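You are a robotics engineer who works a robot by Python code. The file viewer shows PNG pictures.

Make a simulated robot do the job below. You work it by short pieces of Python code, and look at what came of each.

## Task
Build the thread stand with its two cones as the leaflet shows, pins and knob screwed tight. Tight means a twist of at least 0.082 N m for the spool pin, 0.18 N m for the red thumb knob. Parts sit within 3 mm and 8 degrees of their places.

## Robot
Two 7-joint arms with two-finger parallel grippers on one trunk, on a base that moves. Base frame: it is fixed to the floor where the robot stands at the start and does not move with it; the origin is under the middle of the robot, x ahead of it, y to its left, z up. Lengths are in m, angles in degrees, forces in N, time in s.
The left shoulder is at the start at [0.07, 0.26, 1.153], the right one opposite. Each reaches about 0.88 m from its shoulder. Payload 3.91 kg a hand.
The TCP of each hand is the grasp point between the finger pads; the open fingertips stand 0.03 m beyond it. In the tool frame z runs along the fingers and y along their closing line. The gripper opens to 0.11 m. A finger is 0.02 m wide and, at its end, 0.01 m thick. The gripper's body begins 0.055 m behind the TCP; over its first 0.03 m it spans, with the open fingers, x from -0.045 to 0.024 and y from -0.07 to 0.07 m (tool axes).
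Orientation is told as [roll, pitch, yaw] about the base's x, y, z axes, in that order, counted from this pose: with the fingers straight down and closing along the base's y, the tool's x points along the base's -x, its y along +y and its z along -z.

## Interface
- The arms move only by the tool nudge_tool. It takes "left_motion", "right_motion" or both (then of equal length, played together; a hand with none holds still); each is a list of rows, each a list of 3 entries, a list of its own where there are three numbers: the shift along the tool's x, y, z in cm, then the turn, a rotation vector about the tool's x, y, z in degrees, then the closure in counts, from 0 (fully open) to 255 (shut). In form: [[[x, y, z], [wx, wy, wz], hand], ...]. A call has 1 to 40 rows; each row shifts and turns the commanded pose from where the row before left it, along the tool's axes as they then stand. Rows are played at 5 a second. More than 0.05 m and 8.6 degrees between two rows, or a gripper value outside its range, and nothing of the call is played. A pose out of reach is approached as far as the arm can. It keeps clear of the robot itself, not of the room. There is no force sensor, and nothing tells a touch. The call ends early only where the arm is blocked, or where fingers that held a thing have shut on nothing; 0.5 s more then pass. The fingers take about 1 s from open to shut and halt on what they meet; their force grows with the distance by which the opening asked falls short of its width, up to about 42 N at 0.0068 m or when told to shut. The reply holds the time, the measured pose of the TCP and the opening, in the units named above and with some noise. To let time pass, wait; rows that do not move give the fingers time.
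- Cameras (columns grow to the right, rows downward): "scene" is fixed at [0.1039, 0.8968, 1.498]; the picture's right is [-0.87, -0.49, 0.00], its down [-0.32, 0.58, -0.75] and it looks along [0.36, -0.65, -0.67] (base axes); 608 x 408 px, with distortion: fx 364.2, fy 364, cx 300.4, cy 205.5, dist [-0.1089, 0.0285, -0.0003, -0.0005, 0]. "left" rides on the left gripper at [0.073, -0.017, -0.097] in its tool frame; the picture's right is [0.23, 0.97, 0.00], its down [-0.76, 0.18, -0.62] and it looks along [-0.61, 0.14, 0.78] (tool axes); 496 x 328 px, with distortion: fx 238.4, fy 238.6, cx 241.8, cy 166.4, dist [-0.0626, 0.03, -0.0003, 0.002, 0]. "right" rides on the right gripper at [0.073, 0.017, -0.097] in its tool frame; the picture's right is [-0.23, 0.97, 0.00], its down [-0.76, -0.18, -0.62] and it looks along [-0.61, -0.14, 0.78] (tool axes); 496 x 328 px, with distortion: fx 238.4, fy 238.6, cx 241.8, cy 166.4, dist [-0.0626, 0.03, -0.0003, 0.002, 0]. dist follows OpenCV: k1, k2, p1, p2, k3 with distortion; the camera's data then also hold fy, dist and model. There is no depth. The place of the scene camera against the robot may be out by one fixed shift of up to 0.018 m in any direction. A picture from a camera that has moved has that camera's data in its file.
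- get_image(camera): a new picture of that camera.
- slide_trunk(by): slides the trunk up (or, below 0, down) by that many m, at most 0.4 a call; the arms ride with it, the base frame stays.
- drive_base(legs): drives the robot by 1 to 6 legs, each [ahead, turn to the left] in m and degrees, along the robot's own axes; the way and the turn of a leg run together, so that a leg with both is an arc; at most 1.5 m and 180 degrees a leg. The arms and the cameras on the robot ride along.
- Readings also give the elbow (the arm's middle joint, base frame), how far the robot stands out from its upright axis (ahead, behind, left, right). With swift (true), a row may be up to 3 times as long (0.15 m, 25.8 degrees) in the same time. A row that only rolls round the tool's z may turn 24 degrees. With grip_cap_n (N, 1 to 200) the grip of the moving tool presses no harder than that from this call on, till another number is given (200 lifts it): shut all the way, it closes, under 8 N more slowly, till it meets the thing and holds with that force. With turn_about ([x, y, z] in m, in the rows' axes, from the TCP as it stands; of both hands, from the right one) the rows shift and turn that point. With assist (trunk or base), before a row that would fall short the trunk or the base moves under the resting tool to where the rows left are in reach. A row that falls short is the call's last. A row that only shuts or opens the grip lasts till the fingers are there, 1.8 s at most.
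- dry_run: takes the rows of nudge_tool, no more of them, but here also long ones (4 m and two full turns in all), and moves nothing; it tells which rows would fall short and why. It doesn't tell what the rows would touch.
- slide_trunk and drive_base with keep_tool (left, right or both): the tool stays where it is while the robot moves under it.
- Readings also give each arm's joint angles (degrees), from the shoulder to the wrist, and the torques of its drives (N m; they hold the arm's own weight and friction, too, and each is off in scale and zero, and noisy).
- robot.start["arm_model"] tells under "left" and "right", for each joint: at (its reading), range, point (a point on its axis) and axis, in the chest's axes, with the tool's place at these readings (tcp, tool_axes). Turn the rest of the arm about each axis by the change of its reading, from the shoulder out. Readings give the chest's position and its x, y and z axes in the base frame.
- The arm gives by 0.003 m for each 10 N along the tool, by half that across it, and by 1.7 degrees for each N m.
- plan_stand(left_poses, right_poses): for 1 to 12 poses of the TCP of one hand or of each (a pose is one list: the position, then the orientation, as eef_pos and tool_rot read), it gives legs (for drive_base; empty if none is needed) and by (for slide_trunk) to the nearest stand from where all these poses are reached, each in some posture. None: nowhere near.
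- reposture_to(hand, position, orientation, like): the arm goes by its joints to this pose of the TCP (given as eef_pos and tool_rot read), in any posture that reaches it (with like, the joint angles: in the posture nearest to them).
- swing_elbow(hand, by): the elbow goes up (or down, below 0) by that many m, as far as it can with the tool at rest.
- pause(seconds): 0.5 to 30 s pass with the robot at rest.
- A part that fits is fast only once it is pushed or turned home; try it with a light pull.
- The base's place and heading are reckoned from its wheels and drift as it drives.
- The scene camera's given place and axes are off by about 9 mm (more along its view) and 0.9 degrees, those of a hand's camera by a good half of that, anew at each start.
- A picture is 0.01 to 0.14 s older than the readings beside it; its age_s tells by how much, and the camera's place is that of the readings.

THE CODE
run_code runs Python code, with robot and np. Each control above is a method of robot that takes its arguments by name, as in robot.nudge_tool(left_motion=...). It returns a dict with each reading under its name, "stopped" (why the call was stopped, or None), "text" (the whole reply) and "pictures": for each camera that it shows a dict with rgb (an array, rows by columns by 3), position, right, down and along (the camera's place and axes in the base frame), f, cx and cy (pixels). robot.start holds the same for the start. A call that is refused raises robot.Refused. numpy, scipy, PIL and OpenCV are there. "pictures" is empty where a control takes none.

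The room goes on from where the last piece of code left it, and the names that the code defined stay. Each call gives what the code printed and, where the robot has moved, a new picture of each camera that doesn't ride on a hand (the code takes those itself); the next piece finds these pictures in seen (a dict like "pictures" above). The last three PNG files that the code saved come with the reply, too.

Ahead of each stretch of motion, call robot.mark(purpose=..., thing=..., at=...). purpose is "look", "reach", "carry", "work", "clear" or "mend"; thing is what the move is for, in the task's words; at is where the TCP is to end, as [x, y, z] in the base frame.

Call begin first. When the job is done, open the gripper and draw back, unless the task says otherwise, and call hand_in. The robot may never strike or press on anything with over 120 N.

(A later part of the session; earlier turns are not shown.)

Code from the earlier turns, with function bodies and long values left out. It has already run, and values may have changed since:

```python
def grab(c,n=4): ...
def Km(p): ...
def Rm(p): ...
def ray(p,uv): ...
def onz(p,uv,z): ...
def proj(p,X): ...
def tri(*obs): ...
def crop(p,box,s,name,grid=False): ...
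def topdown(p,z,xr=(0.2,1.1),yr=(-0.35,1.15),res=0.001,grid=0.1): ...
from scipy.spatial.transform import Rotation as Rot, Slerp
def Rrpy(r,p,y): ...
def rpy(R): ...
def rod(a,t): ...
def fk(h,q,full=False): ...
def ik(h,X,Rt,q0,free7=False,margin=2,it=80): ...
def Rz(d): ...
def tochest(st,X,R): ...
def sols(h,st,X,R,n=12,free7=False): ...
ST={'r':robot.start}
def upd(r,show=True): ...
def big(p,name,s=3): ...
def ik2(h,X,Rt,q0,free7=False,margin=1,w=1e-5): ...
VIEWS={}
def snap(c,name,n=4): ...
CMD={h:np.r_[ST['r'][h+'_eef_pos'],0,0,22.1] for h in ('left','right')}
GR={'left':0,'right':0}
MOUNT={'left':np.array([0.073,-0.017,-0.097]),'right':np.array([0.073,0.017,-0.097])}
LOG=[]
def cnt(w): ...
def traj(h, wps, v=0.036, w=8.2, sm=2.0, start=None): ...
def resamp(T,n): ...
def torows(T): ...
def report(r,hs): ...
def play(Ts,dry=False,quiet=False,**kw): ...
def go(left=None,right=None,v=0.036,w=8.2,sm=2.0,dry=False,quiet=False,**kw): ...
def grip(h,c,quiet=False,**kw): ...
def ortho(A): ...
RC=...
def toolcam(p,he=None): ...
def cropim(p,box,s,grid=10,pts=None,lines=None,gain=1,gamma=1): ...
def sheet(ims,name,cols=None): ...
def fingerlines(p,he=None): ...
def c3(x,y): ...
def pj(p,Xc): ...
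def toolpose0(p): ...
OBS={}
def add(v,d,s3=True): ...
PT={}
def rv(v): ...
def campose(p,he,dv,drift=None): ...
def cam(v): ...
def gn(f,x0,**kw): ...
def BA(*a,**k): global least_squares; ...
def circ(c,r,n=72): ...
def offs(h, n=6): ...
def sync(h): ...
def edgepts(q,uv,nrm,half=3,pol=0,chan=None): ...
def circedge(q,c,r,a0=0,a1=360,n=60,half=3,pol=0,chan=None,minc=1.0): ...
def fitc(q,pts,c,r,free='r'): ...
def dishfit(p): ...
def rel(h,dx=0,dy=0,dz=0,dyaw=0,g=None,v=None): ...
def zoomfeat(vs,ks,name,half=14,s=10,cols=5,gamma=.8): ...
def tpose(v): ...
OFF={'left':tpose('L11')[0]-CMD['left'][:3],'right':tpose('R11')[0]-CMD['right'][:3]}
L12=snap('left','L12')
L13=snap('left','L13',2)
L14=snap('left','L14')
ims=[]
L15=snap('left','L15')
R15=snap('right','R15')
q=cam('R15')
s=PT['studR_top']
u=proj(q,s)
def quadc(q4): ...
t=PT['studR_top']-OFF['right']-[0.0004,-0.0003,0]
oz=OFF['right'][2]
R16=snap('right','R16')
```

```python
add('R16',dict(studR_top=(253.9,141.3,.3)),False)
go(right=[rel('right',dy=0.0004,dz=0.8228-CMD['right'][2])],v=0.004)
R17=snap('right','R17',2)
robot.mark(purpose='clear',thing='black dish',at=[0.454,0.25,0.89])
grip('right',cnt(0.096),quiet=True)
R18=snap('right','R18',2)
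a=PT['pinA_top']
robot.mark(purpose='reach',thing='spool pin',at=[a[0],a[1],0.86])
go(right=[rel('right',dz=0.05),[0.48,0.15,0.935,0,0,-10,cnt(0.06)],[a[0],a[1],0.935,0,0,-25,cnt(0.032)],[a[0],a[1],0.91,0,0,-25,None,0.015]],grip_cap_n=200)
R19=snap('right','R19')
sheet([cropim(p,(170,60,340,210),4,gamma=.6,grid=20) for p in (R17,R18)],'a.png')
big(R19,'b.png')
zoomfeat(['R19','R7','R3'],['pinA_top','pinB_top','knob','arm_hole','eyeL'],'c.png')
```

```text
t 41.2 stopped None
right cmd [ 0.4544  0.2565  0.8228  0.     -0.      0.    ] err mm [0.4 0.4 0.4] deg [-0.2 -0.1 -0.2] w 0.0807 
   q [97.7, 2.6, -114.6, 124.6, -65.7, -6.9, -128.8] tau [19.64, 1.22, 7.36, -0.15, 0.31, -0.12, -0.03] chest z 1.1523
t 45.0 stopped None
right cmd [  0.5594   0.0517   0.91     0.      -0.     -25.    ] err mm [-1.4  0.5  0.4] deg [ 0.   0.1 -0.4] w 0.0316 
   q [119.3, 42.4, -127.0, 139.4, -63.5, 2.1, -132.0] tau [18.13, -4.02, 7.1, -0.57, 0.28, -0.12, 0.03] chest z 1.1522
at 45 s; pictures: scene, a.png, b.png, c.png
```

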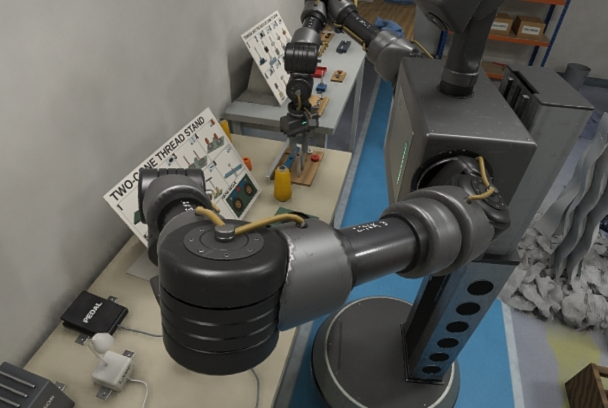

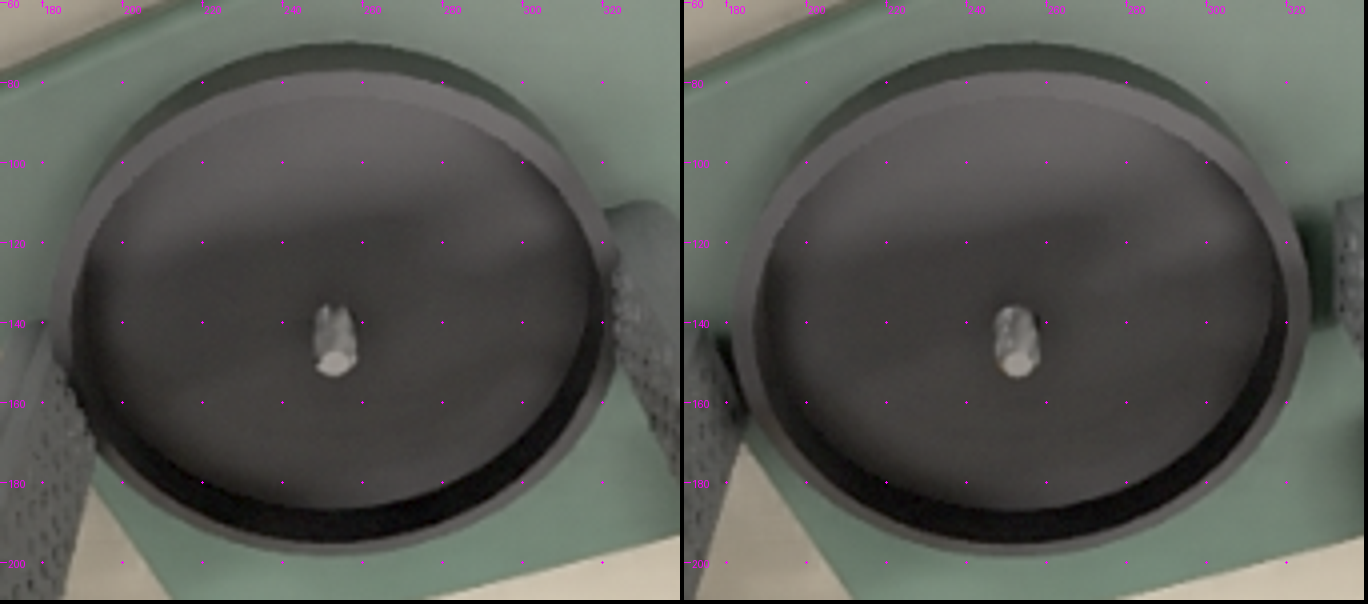

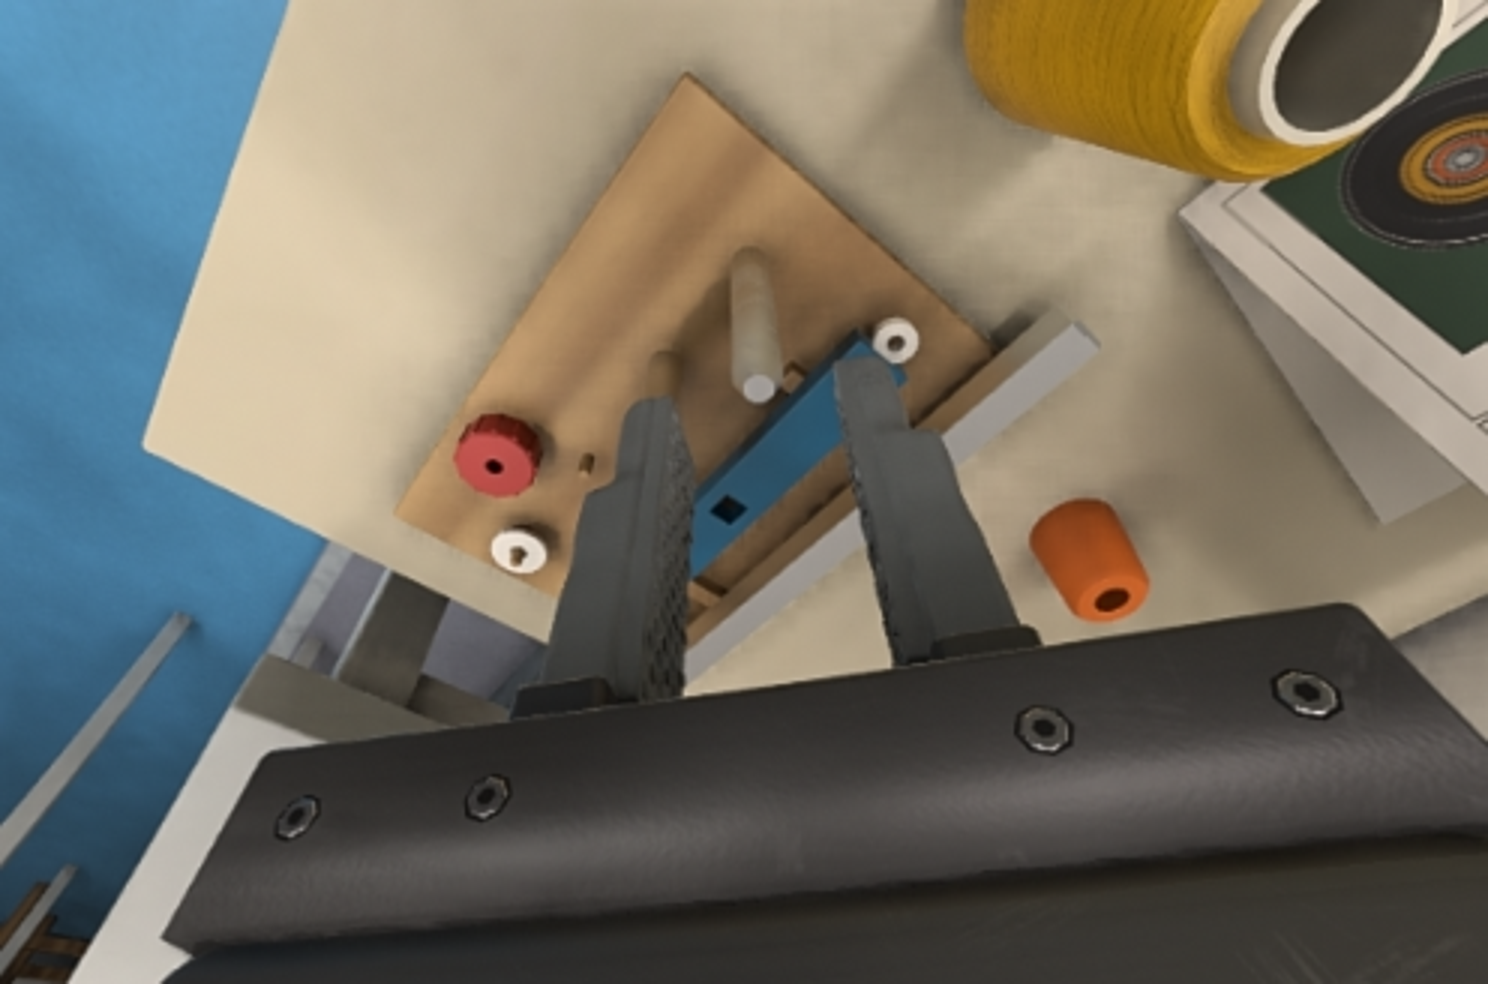

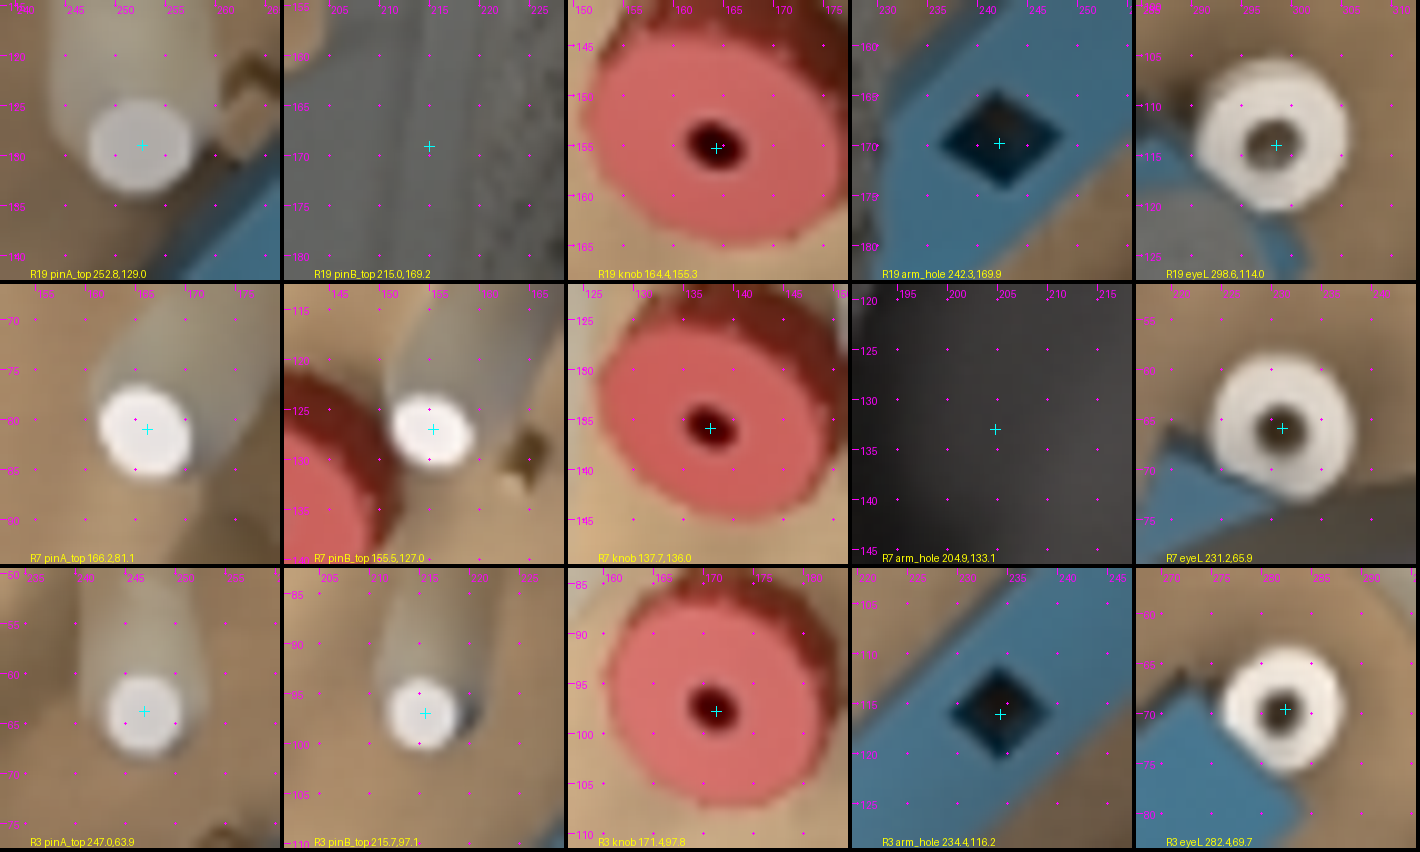

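```python
add('R17',dict(studR_top=(253.1,150,.3)),False);add('R18',dict(studR_top=(252.9,150.3,.3)),False)
add('R19',dict(pinA_top=(252.5,129.2,.25),knob=(164.3,155.1,.25),arm_hole=(242.4,169.5,.25),eyeL=(298.3,113.9,.4)),False)
add('R19',dict(holderR_top=(1111,599),leaf_BR=(1178,213),table_corner=(143,448),board_nr=(393,515),lf_cone=(1464,159),washer=(518,551)))
add('R7',dict(pinA_top=(166,81.2,.25),pinB_top=(155.2,127.1,.25),knob=(137.7,135.9,.25)),False)
add('R3',dict(pinA_top=(247,64.2,.25),pinB_top=(215.4,97.2,.25),knob=(171,97.5,.25),arm_hole=(234.3,116,.25)),False)
BA(show=['pinA_top','pinB_top','studR_top','studL_top'])
def setoff(v,a=1.0):
    h=VIEWS[v]['cam'];X,R=tpose(v);OFF[h]=(1-a)*OFF[h]+a*(X-CMD[h][:3]);print('OFF',np.round(OFF[h]*1e3,2),'rot err',np.round(Rot.from_matrix(R@Rrpy(*CMD[h][3:]).T).as_rotvec(degrees=True),2))
def W(h,X,yaw,g=None,v=None,roll=0,pitch=0):
    return list(np.array(X)-OFF[h])+[roll,pitch,yaw,g]+([v] if v else [])
setoff('R19');a=PT['pinA_top']
go(right=[W('right',[a[0],a[1],0.860],-25,cnt(0.024),0.015)])
R20=snap('right','R20')
def pinfit(p,zt,r=.0036,show=True):
    q=toolcam(p);c=np.array([0,0,zt])
    for it in range(3):
        x,e=fitc(q,circedge(q,c,r,0,360,n=40,half=3.5-it*.7),c,r,'r');c[:2]=x[:2]
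    print('pin top in tool mm',np.round(x*1e3,2),round(e,2))
    u=proj(q,[0,0,zt+.035])
    return c,cropim(p,(u[0]-45,u[1]-60,u[0]+45,u[1]+65),7,gamma=.7,lines=[proj(q,circ(c,x[2])),proj(q,circ(c+[0,0,.08],.006))])
c,im=pinfit(R20,0.860-a[2]);im.save('a.png')
```

```text
rms 0.4739999410851954 HE L [ 3.3  5.1 -4.5 -4.1 -2.2  0. ] R [ 5.6 -6.4  0.2 -0.2  2.7 -5.7] sd [0.2 0.2 0.5 1.1 1.6 1.4 0.2 0.2 0.5 0.9 1.4 1. ] geo [ 0.0095  0.0301  0.0232 -0.0629  0.0248  0.0451] drift [ 0.0014 -0.0004 -0.0006]
pinA_top [0.5596 0.0516 0.8652] [0.3 0.3 0.8]
pinB_top [0.5697 0.0078 0.8652] [0.4 0.4 0.8]
studR_top [0.4538 0.2566 0.8064] [0.3 0.3 0.7]
studL_top [0.4351 0.3853 0.8064] [0.3 0.3 0.7]
OFF [-1.4   0.85  1.06] rot err [ 0.12  0.04 -0.4 ]
t 46.5 stopped None
right cmd [  0.561    0.0508   0.8589   0.       0.     -25.    ] err mm [-2.   0.5  0.8] deg [-0.   0.1 -0.4] w 0.0256 
   q [107.6, 43.4, -123.6, 136.4, -66.0, -6.0, -134.6] tau [18.95, -1.71, 7.57, 0.37, 0.21, 0.01, 0.02] chest z 1.1518
pin top in tool mm [-0.48 -0.19  3.6 ] 0.05
at 47 s; pictures: scene, a.png
```

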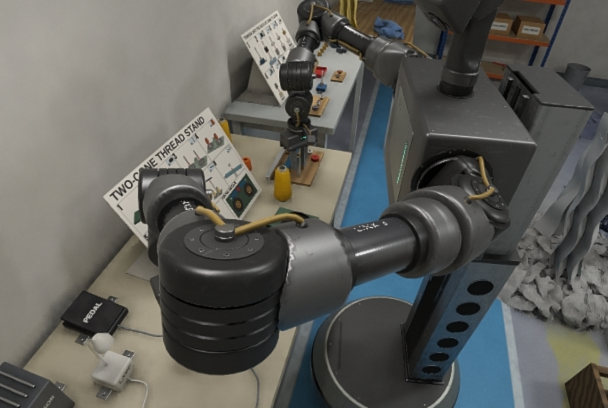

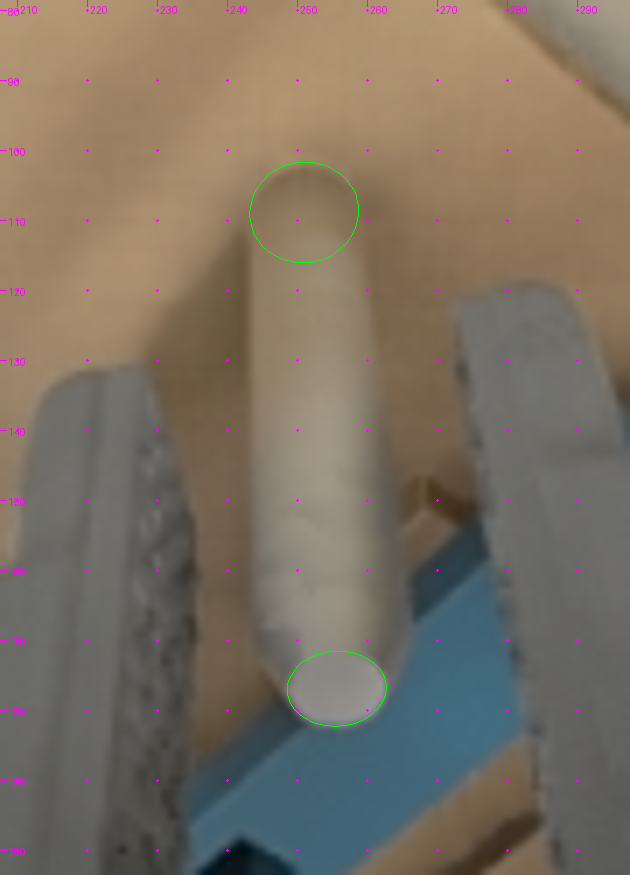

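```python
def trel(h,x=0,y=0,z=0,g=None,v=None):
    d=Rrpy(*CMD[h][3:])@np.array([x,y,z]);return rel(h,*d,g=g,v=v)
add('R20',dict(pinA_top=tuple(proj(toolcam(R20),c))+(.2,)),False)
go(right=[trel('right',-0.0004,-0.0002,g=cnt(0.018))],sm=0.5,quiet=True)
grip('right',255)
R21=snap('right','R21',3);c,im1=pinfit(R21,0.860-a[2])
s=PT['studL_top']
robot.mark(purpose='carry',thing='spool pin',at=[s[0],s[1],0.88])
go(right=[rel('right',dz=0.025)],v=0.01)
R22=snap('right','R22',3);c,im2=pinfit(R22,0.860-a[2]);sheet([im1,im2],'a.png')
wr=[[0.52,0.07,0.905,0,0,-20],[0.455,0.15,0.91,0,0,-5],W('right',[s[0],s[1]-0.02,0.905],22),W('right',[s[0],s[1]-0.012,0.893],22,None,0.012)]
go(right=wr,dry=True);
```

```text
t 47.9 stopped None
right cmd [  0.5612   0.0504   0.8589   0.       0.     -25.    ] err mm [-1.5  0.6  1.6] deg [-0.   0.1 -0.4] w 0.0109 
   q [107.6, 43.5, -123.7, 136.2, -66.0, -5.9, -134.8] tau [18.34, -2.2, 7.37, -0.01, 0.24, -0.09, 0.02] chest z 1.1518
pin top in tool mm [ 0.37 -0.27  3.56] 0.07
t 49.2 stopped None
right cmd [  0.5612   0.0504   0.8839   0.       0.     -25.    ] err mm [-1.9  0.8  1.1] deg [-0.   0.1 -0.4] w 0.0109 
   q [111.3, 44.1, -122.2, 137.8, -67.5, -1.9, -133.5] tau [18.3, -3.35, 7.74, -0.79, 0.22, -0.01, -0.04] chest z 1.1518
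pin top in tool mm [ 0.39 -0.31  3.54] 0.08
14 rows: right hand would fall short: row 3, 4 (row 3: joint 3, 4 at its end (1 is at the shoulder); short by 0.011 m and 2.0 degrees; another posture of the arm reaches the last pose; with assist the robot looks for a place from which the rows are in reach)
at 49 s; pictures: scene, a.png
```

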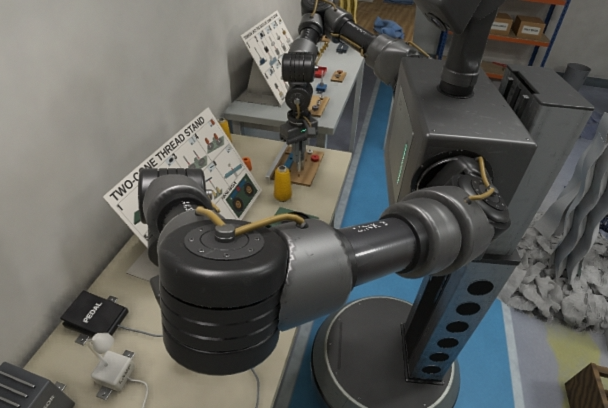

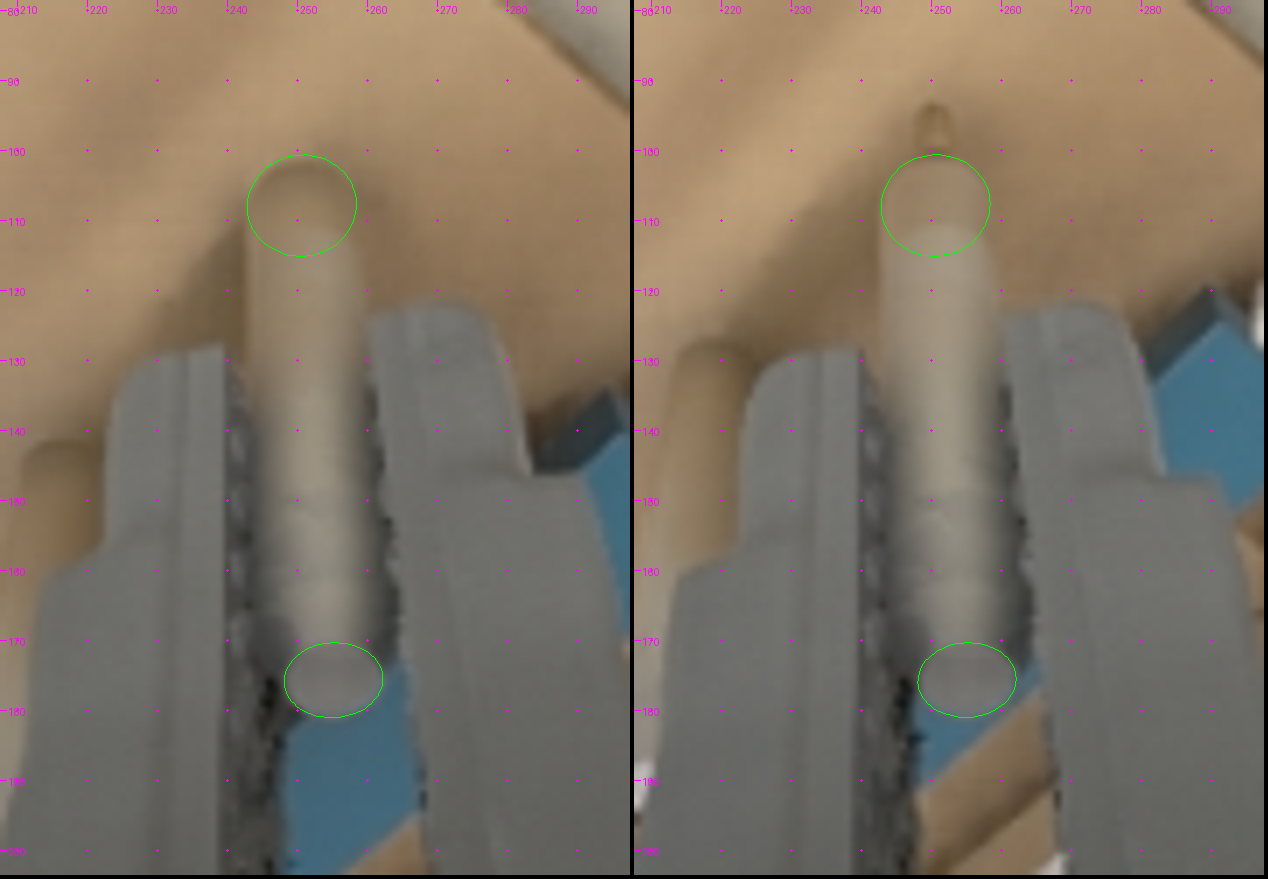

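```python
def safe(**k):
    r=go(dry=True,**{a:b for a,b in k.items() if a in('left','right','v','w','sm')})
    if 'every row' not in r['text']: raise RuntimeError('not reachable')
    return go(**k)
safe(right=[[0.535,0.08,0.905,0,0,-20],[0.485,0.15,0.91,0,0,-5],[0.445,0.28,0.91,0,0,10],W('right',[s[0],s[1]-0.02,0.903],22),W('right',[s[0],s[1]-0.012,0.889],22,None,0.012)])
R23=snap('right','R23',6);c,im=pinfit(R23,0.860-a[2])
q=cam('R23');u=proj(q,s);print(u)
sheet([im,cropim(q,(232,85,292,135),16,grid=5,gamma=.7,pts=[u])],'a.png');big(R23,'b.png',2)
```

```text
14 rows: every row is in reach
t 52.3 stopped None
right cmd [ 0.4365  0.3725  0.8879  0.     -0.     22.    ] err mm [0.3 1.2 1.3] deg [ 0.  -0.3 -0.3] w 0.0109 
   q [107.7, -11.4, -109.5, 106.8, -63.5, 10.0, -152.0] tau [20.56, 3.54, 8.74, -1.94, 0.28, -0.12, 0.05] chest z 1.1521
pin top in tool mm [ 0.41 -0.29  3.52] 0.05
[265.249  103.9316]
at 52 s; pictures: scene, a.png, b.png
```

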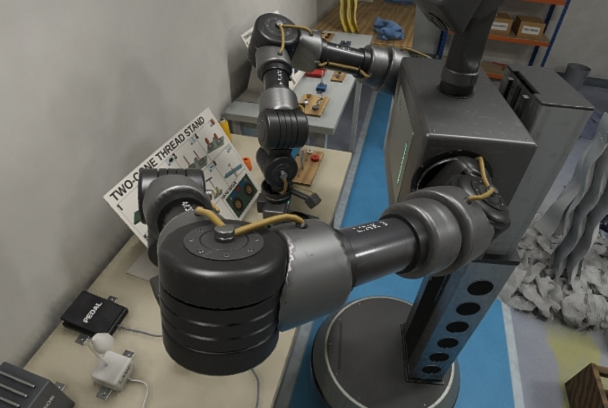

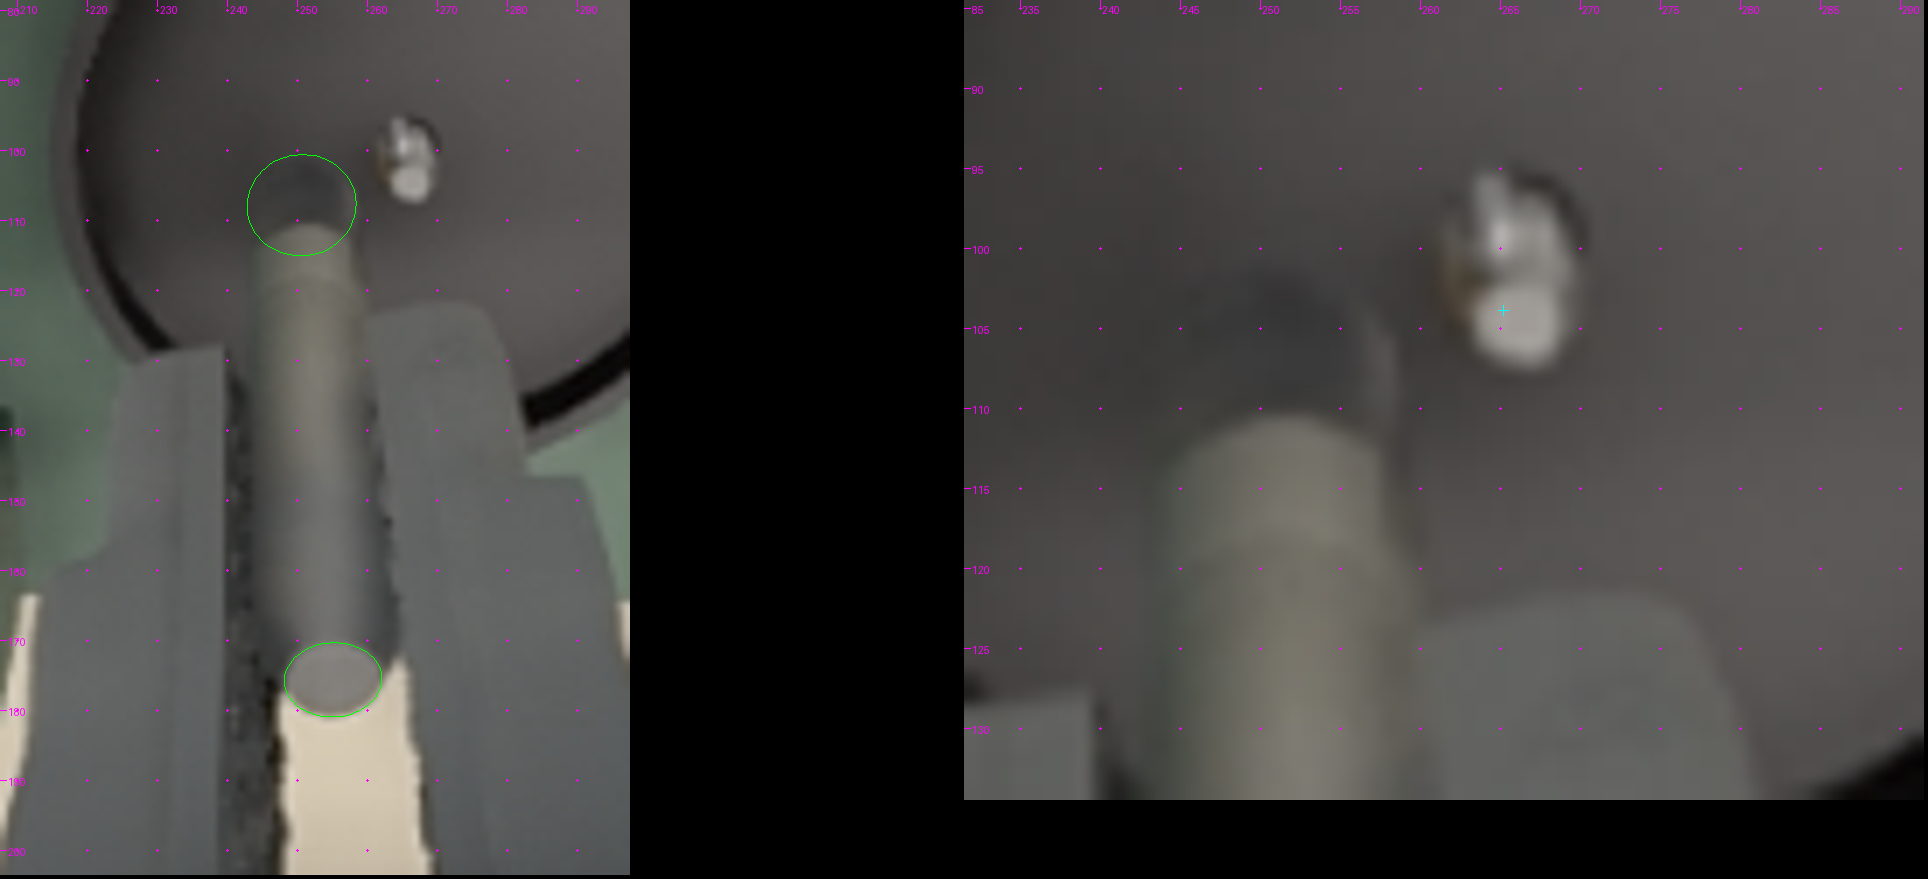

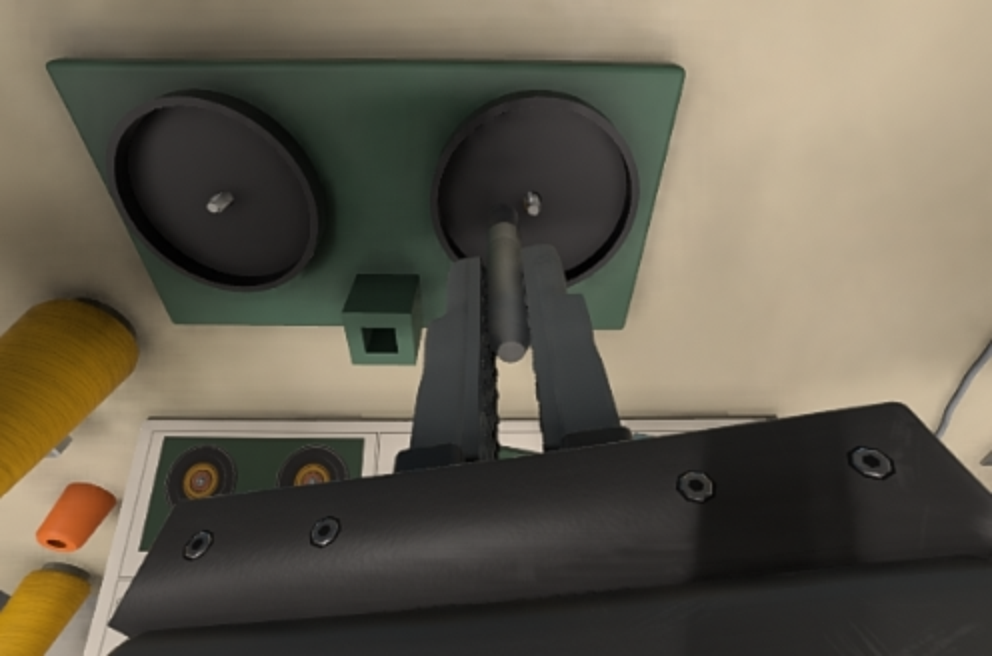

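```python
def c2(x,y,s=.5): return (x/2-.25,y/2-.25,s)
add('R23',dict(studL_top=(266.1,104.7,.2),studR_top=c2(213,207),socket=c2(380.5,341)),False)
BA(show=['studR_top','studL_top','socket']);setoff('R23');s=PT['studL_top']
def est(h):
    # fused TCP position from reading + camera reading
    p=robot.get_image(camera=h)['pictures'][h];r=ST['r'];R=ortho(Rrpy(*r[h+'_tool_rot'])+ortho(Rm(p)).T@RC[h])
    return (np.array(r[h+'_eef_pos'])+p['position']-R@MOUNT[h])/2
def fkw(h):
    r=ST['r'];x,R=fk(h,r[h+'_joint angles']);return Rz(22.15)@x+[0.102,0.1785,1.1525]
def line(h='right'):
    r=ST['r'];e=est(h)
    print('t',r['t'],'cmd z %.4f yaw %.1f'%(CMD[h][2],CMD[h][5]),'est',e,'dev mm',np.round((e-CMD[h][:3]-OFF[h])*1e3,1),'fk dev',np.round((fkw(h)-CMD[h][:3])*1e3,1),'rot',r[h+'_tool_rot'],'w',r[h+'_gripper_width'],'q7',r[h+'_joint angles'][6],'tau',r[h+'_joint torques'])
line()
go(right=[W('right',[s[0],s[1],0.886],36,None,0.006),W('right',[s[0],s[1],0.883],36,None,0.002)],quiet=True);line();R24=snap('right','R24')
go(right=[W('right',[s[0],s[1],0.878],36,None,0.002)],sm=1,quiet=True);line();R25=snap('right','R25')
sheet([cropim(p,(226,85,276,135),14,grid=5,gamma=.6) for p in (R24,R25)],'a.png')
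```

```text
rms 0.4785845219970768 HE L [ 3.3  5.1 -4.6 -4.1 -2.2  0. ] R [ 5.6 -6.4  0.2  0.   3.1 -5.7] sd [0.2 0.2 0.5 1.1 1.6 1.4 0.2 0.2 0.5 0.9 1.4 1. ] geo [ 0.0095  0.0301  0.0232 -0.0629  0.0248  0.0452] drift [ 0.0013 -0.0003 -0.0008]
studR_top [0.4537 0.2566 0.8063] [0.3 0.2 0.7]
studL_top [0.4352 0.3854 0.8064] [0.3 0.2 0.7]
socket [0.4989 0.3288 0.8233] [0.4 0.3 0.8]
OFF [-0.33  0.69  1.56] rot err [-0.02 -0.28 -0.35]
t 52.3 cmd z 0.8879 yaw 22.0 est [0.4365 0.3739 0.8895] dev mm [0.3 0.7 0. ] fk dev [-1.4  0.5  1.9] rot [-0.1, -0.3, 21.7] w 0.0109 q7 -152.0 tau [20.56, 3.54, 8.74, -1.94, 0.28, -0.12, 0.05]
t 53.7 cmd z 0.8814 yaw 36.0 est [0.4356 0.3856 0.883 ] dev mm [0.4 0.2 0. ] fk dev [-1.1  0.8  1.4] rot [-0.2, -0.4, 35.5] w 0.0109 q7 -166.6 tau [20.06, 3.89, 8.18, -2.23, 0.28, -0.03, -0.05]
t 54.6 cmd z 0.8764 yaw 36.0 est [0.434  0.3856 0.8779] dev mm [-1.3  0.2 -0.1] fk dev [-2.1  1.4  1.8] rot [-0.2, -0.4, 35.5] w 0.0109 q7 -166.6 tau [20.46, 4.03, 8.31, -2.17, 0.26, -0.08, 0.01]
at 55 s; pictures: scene, a.png
```

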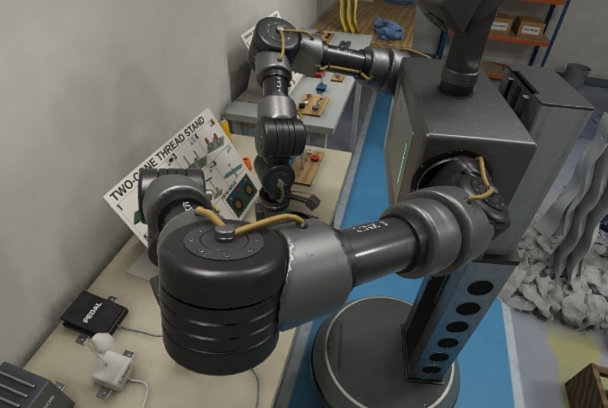

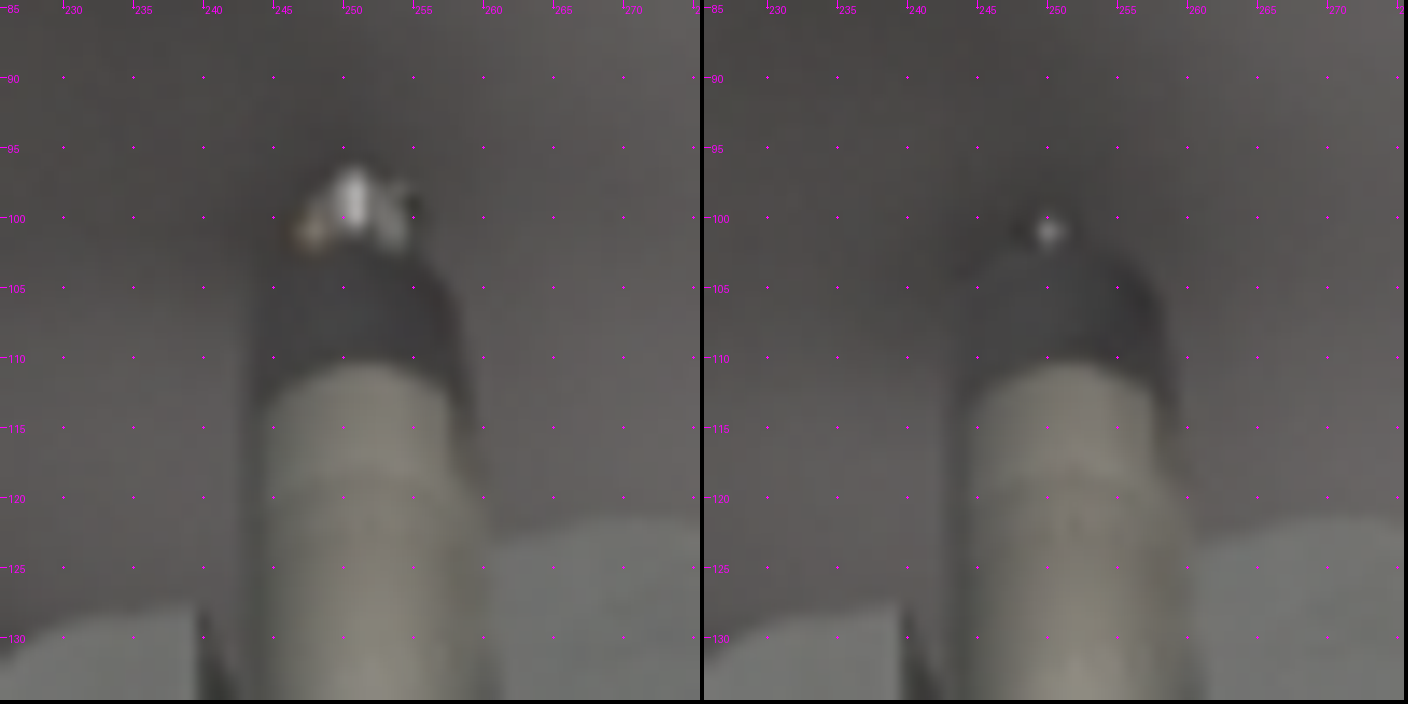

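```python
for z in (0.8755,0.873,0.871):
    go(right=[W('right',[s[0],s[1],z],36,None,0.002)],sm=0.5,quiet=True);line()
    if (fkw('right')-CMD['right'][:3])[2]>0.0029: break
R26=snap('right','R26')
sheet([cropim(p,(190,35,320,195),6,grid=10,gamma=.6) for p in (R25,R26)],'a.png')
```

```text
t 55.5 cmd z 0.8739 yaw 36.0 est [0.4358 0.3863 0.8756] dev mm [0.5 0.9 0.1] fk dev [-1.3  1.   2.1] rot [-0.2, -0.4, 35.5] w 0.0109 q7 -166.7 tau [20.14, 3.7, 8.07, -2.26, 0.3, -0.16, -0.05]
t 56.2 cmd z 0.8714 yaw 36.0 est [0.435  0.3869 0.8734] dev mm [-0.2  1.6  0.4] fk dev [-1.2  1.6  1.7] rot [-0.2, -0.3, 35.5] w 0.0109 q7 -166.9 tau [20.6, 3.97, 8.22, -2.35, 0.24, -0.14, -0.07]
t 57.1 cmd z 0.8694 yaw 36.0 est [0.4355 0.3866 0.8727] dev mm [0.2 1.2 1.7] fk dev [-1.   1.7  2.9] rot [0.0, -0.2, 35.9] w 0.0109 q7 -167.4 tau [19.8, 3.75, 7.43, -1.47, 0.31, -0.08, -0.02]
at 57 s; pictures: scene, a.png
```

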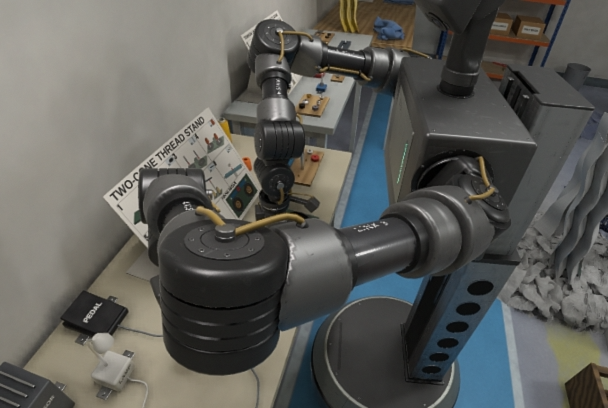

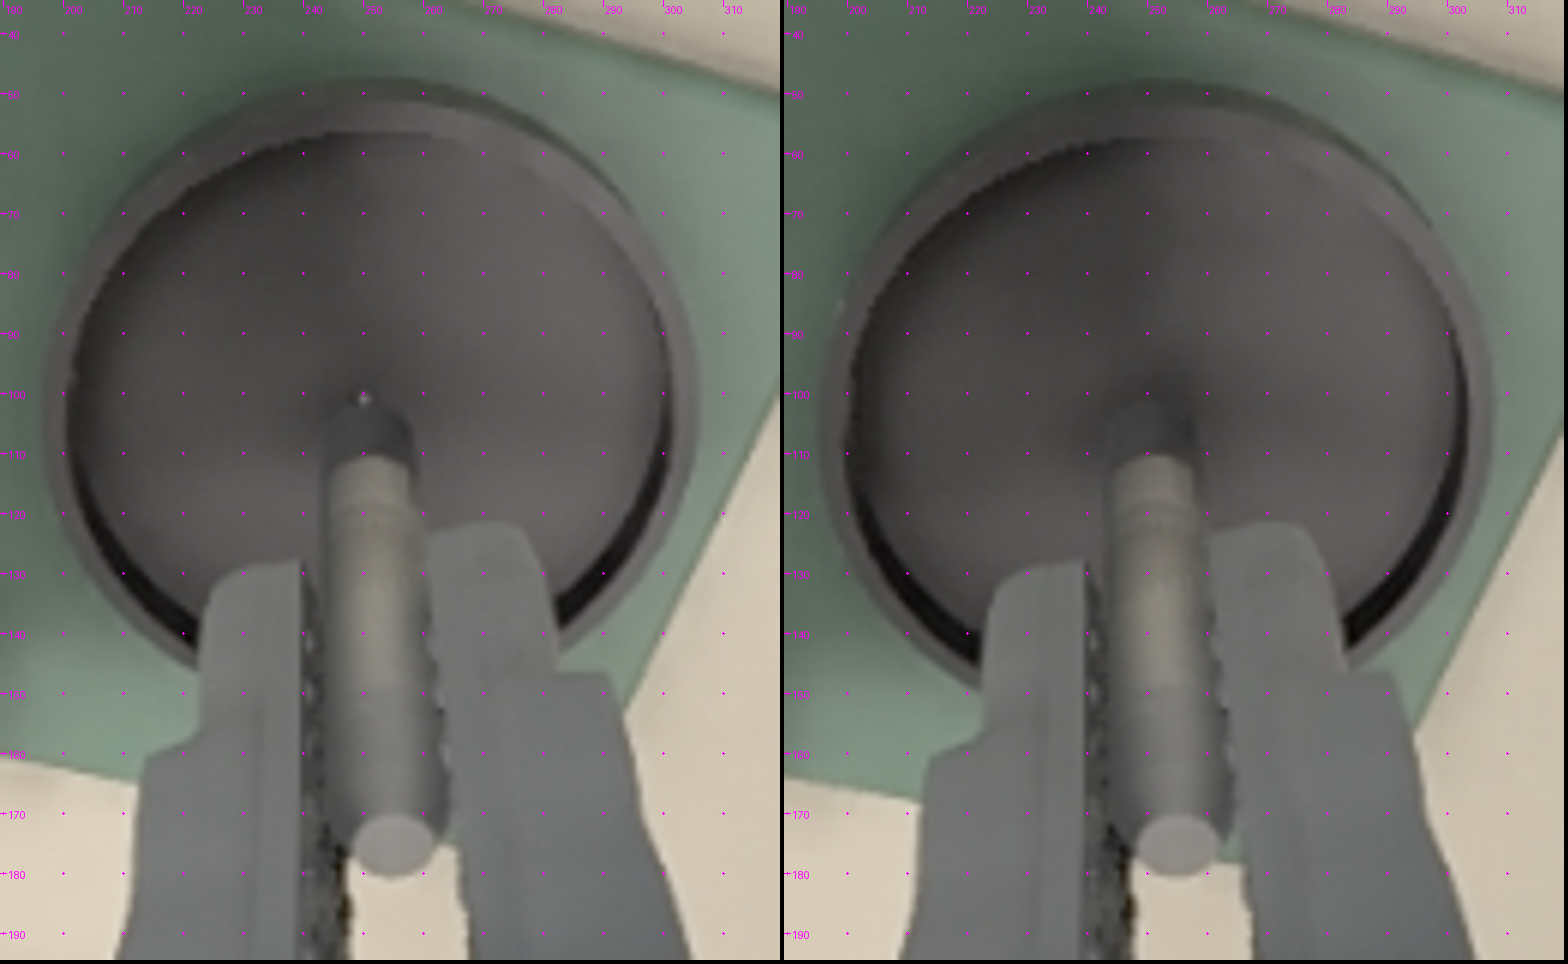

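```python
CMD['right'][5]-=0.35;CMD['right'][:3]+=OFF['right'];OFF['right']=np.zeros(3)
def spin(h,deg,dz=0,g=None,step=23.5,**kw):
    n=int(np.ceil(abs(deg)/step));a=np.r_[CMD[h],GR[h] if g is None else g];T=np.array([a+np.array([0,0,0,0,0,-deg,0])*i/n for i in range(n+1)])
    if dz:
        T[:,2]+=dz;T=np.r_[[a],T];T[1,5]-=np.sign(deg)*min(8,abs(deg)/(n+1));T[1:,5]=np.linspace(T[1,5],T[-1,5],n+1)
    return play({h:T},quiet=True,**kw)
def dishz(p,z0=0.068):
    q=toolcam(p);c=np.array([0,0,z0])
    for it in range(3):
        pts=np.r_[circedge(q,c,.0395,60,115,n=20,pol=1,half=3),circedge(q,c,.0395,-115,-60,n=20,pol=1,half=3),circedge(q,c,.0395,-60,60,n=30,pol=1,half=3)]
        c,e=fitc(q,pts,c,.0395,'z')
    return np.round(c*1e3,2),round(e,2)
def plateview(v,s=2):
    q=cam(v);cs=[PT[k] for k in('base_farL','base_farR','base_nearR','base_nearL','base_farL')];Ls=[]
    for a_,b_ in zip(cs[:-1],cs[1:]):
        X=np.linspace(a_,b_,25);Xc=(X-q['position'])@Rm(q).T;X=X[(Xc[:,2]>0.02)&(np.linalg.norm(Xc[:,:2],axis=1)<1.4*Xc[:,2])]
        if len(X)>1:Ls.append(proj(q,X))
    return cropim(q,(48,0,448,240),s,grid=0,gamma=.7,lines=Ls)
print([dishz(p,z) for p,z in((R24,.079),(R25,.074),(R26,.068))])
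robot.mark(purpose='work',thing='spool pin',at=[s[0],s[1],0.8695])
ims=[]
for i,d in enumerate((117,94)):
    spin('right',d,grip_cap_n=14);line();p=snap('right','RA%d'%i,2);print(dishz(p),np.round(pinfit(p,-.0052)[0]*1e3,2));ims.append(plateview('RA%d'%i))
sheet(ims,'a.png')
```

```text
[(array([-1.01,  0.55, 81.18]), np.float64(0.08)), (array([-1.52, -0.31, 76.31]), np.float64(0.08)), (array([-0.73, -0.08, 70.44]), np.float64(0.08))]
t 58.4 cmd z 0.8710 yaw -81.4 est [0.435  0.384  0.8714] dev mm [-0.3 -1.4  0.4] fk dev [-1.6 -1.1  1.5] rot [-0.2, -0.2, -81.1] w 0.0114 q7 -53.3 tau [20.43, 1.98, 8.64, -2.82, 0.44, -0.87, 0.04]
pin top in tool mm [ 0.29 -0.34  3.57] 0.03
(array([ 0.16, -0.21, 69.98]), np.float64(0.08)) [ 0.29 -0.34 -5.2 ]
t 59.6 cmd z 0.8710 yaw -175.4 est [0.4333 0.385  0.8715] dev mm [-1.9 -0.4  0.5] fk dev [-3.2  0.4 -0.2] rot [0.1, 0.0, -175.0] w 0.0115 q7 40.9 tau [21.5, 3.93, 7.72, -3.8, -0.24, -1.22, -0.04]
pin top in tool mm [-0.03 -0.29  3.47] 0.05
(array([-0.46, -1.07, 69.61]), np.float64(0.07)) [-0.03 -0.29 -5.2 ]
at 60 s; pictures: scene, a.png
```

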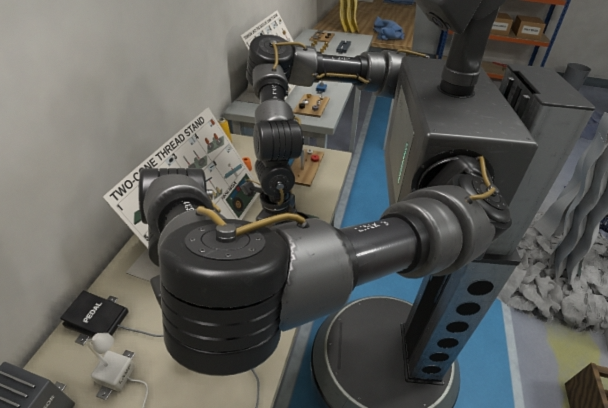

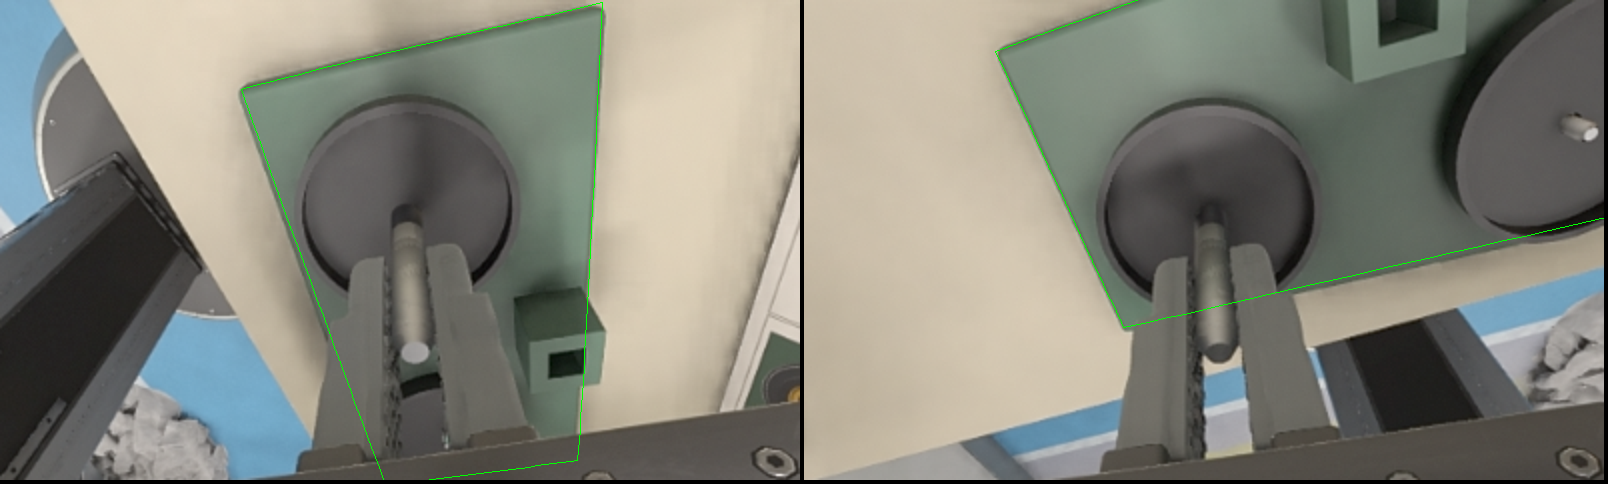

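```python
spin('right',124,dz=-0.0006);line();p=snap('right','RA2',2);print(dishz(p));c,im1=pinfit(p,-.0052)
if abs(ST['r']['right_joint torques'][6])<0.15:
    CMDz=CMD['right'][2]
    grip('right',cnt(0.022),quiet=True)
    spin('right',-333);line();p=snap('right','RA3',2);print(dishz(p));c,im2=pinfit(p,-.0052)
    sheet([im1,im2],'b.png');sheet([plateview('RA2'),plateview('RA3')],'a.png')
```

```text
t 61.6 cmd z 0.8704 yaw -299.4 est [0.4351 0.3866 0.8704] dev mm [-0.1  1.2  0. ] fk dev [-1.8  0.6  1.1] rot [0.1, -0.1, 60.7] w 0.0114 q7 165.1 tau [19.19, 3.01, 7.9, -0.81, -0.05, 0.11, -0.01]
(array([-1.32, -0.41, 69.14]), np.float64(0.08))
pin top in tool mm [-0.1  -0.27  3.54] 0.05
t 65.6 cmd z 0.8704 yaw 33.6 est [0.4348 0.3861 0.8695] dev mm [-0.4  0.7 -0.9] fk dev [-1.3 -0.4 -0.9] rot [-0.2, -0.3, 34.0] w 0.0225 q7 -162.2 tau [20.52, 5.82, 7.05, -2.53, 0.14, -0.02, 0.01]
(array([-1.02,  0.2 , 68.42]), np.float64(0.07))
pin top in tool mm [-0.84 -0.24  3.56] 0.03
at 66 s; pictures: scene, b.png, a.png
```

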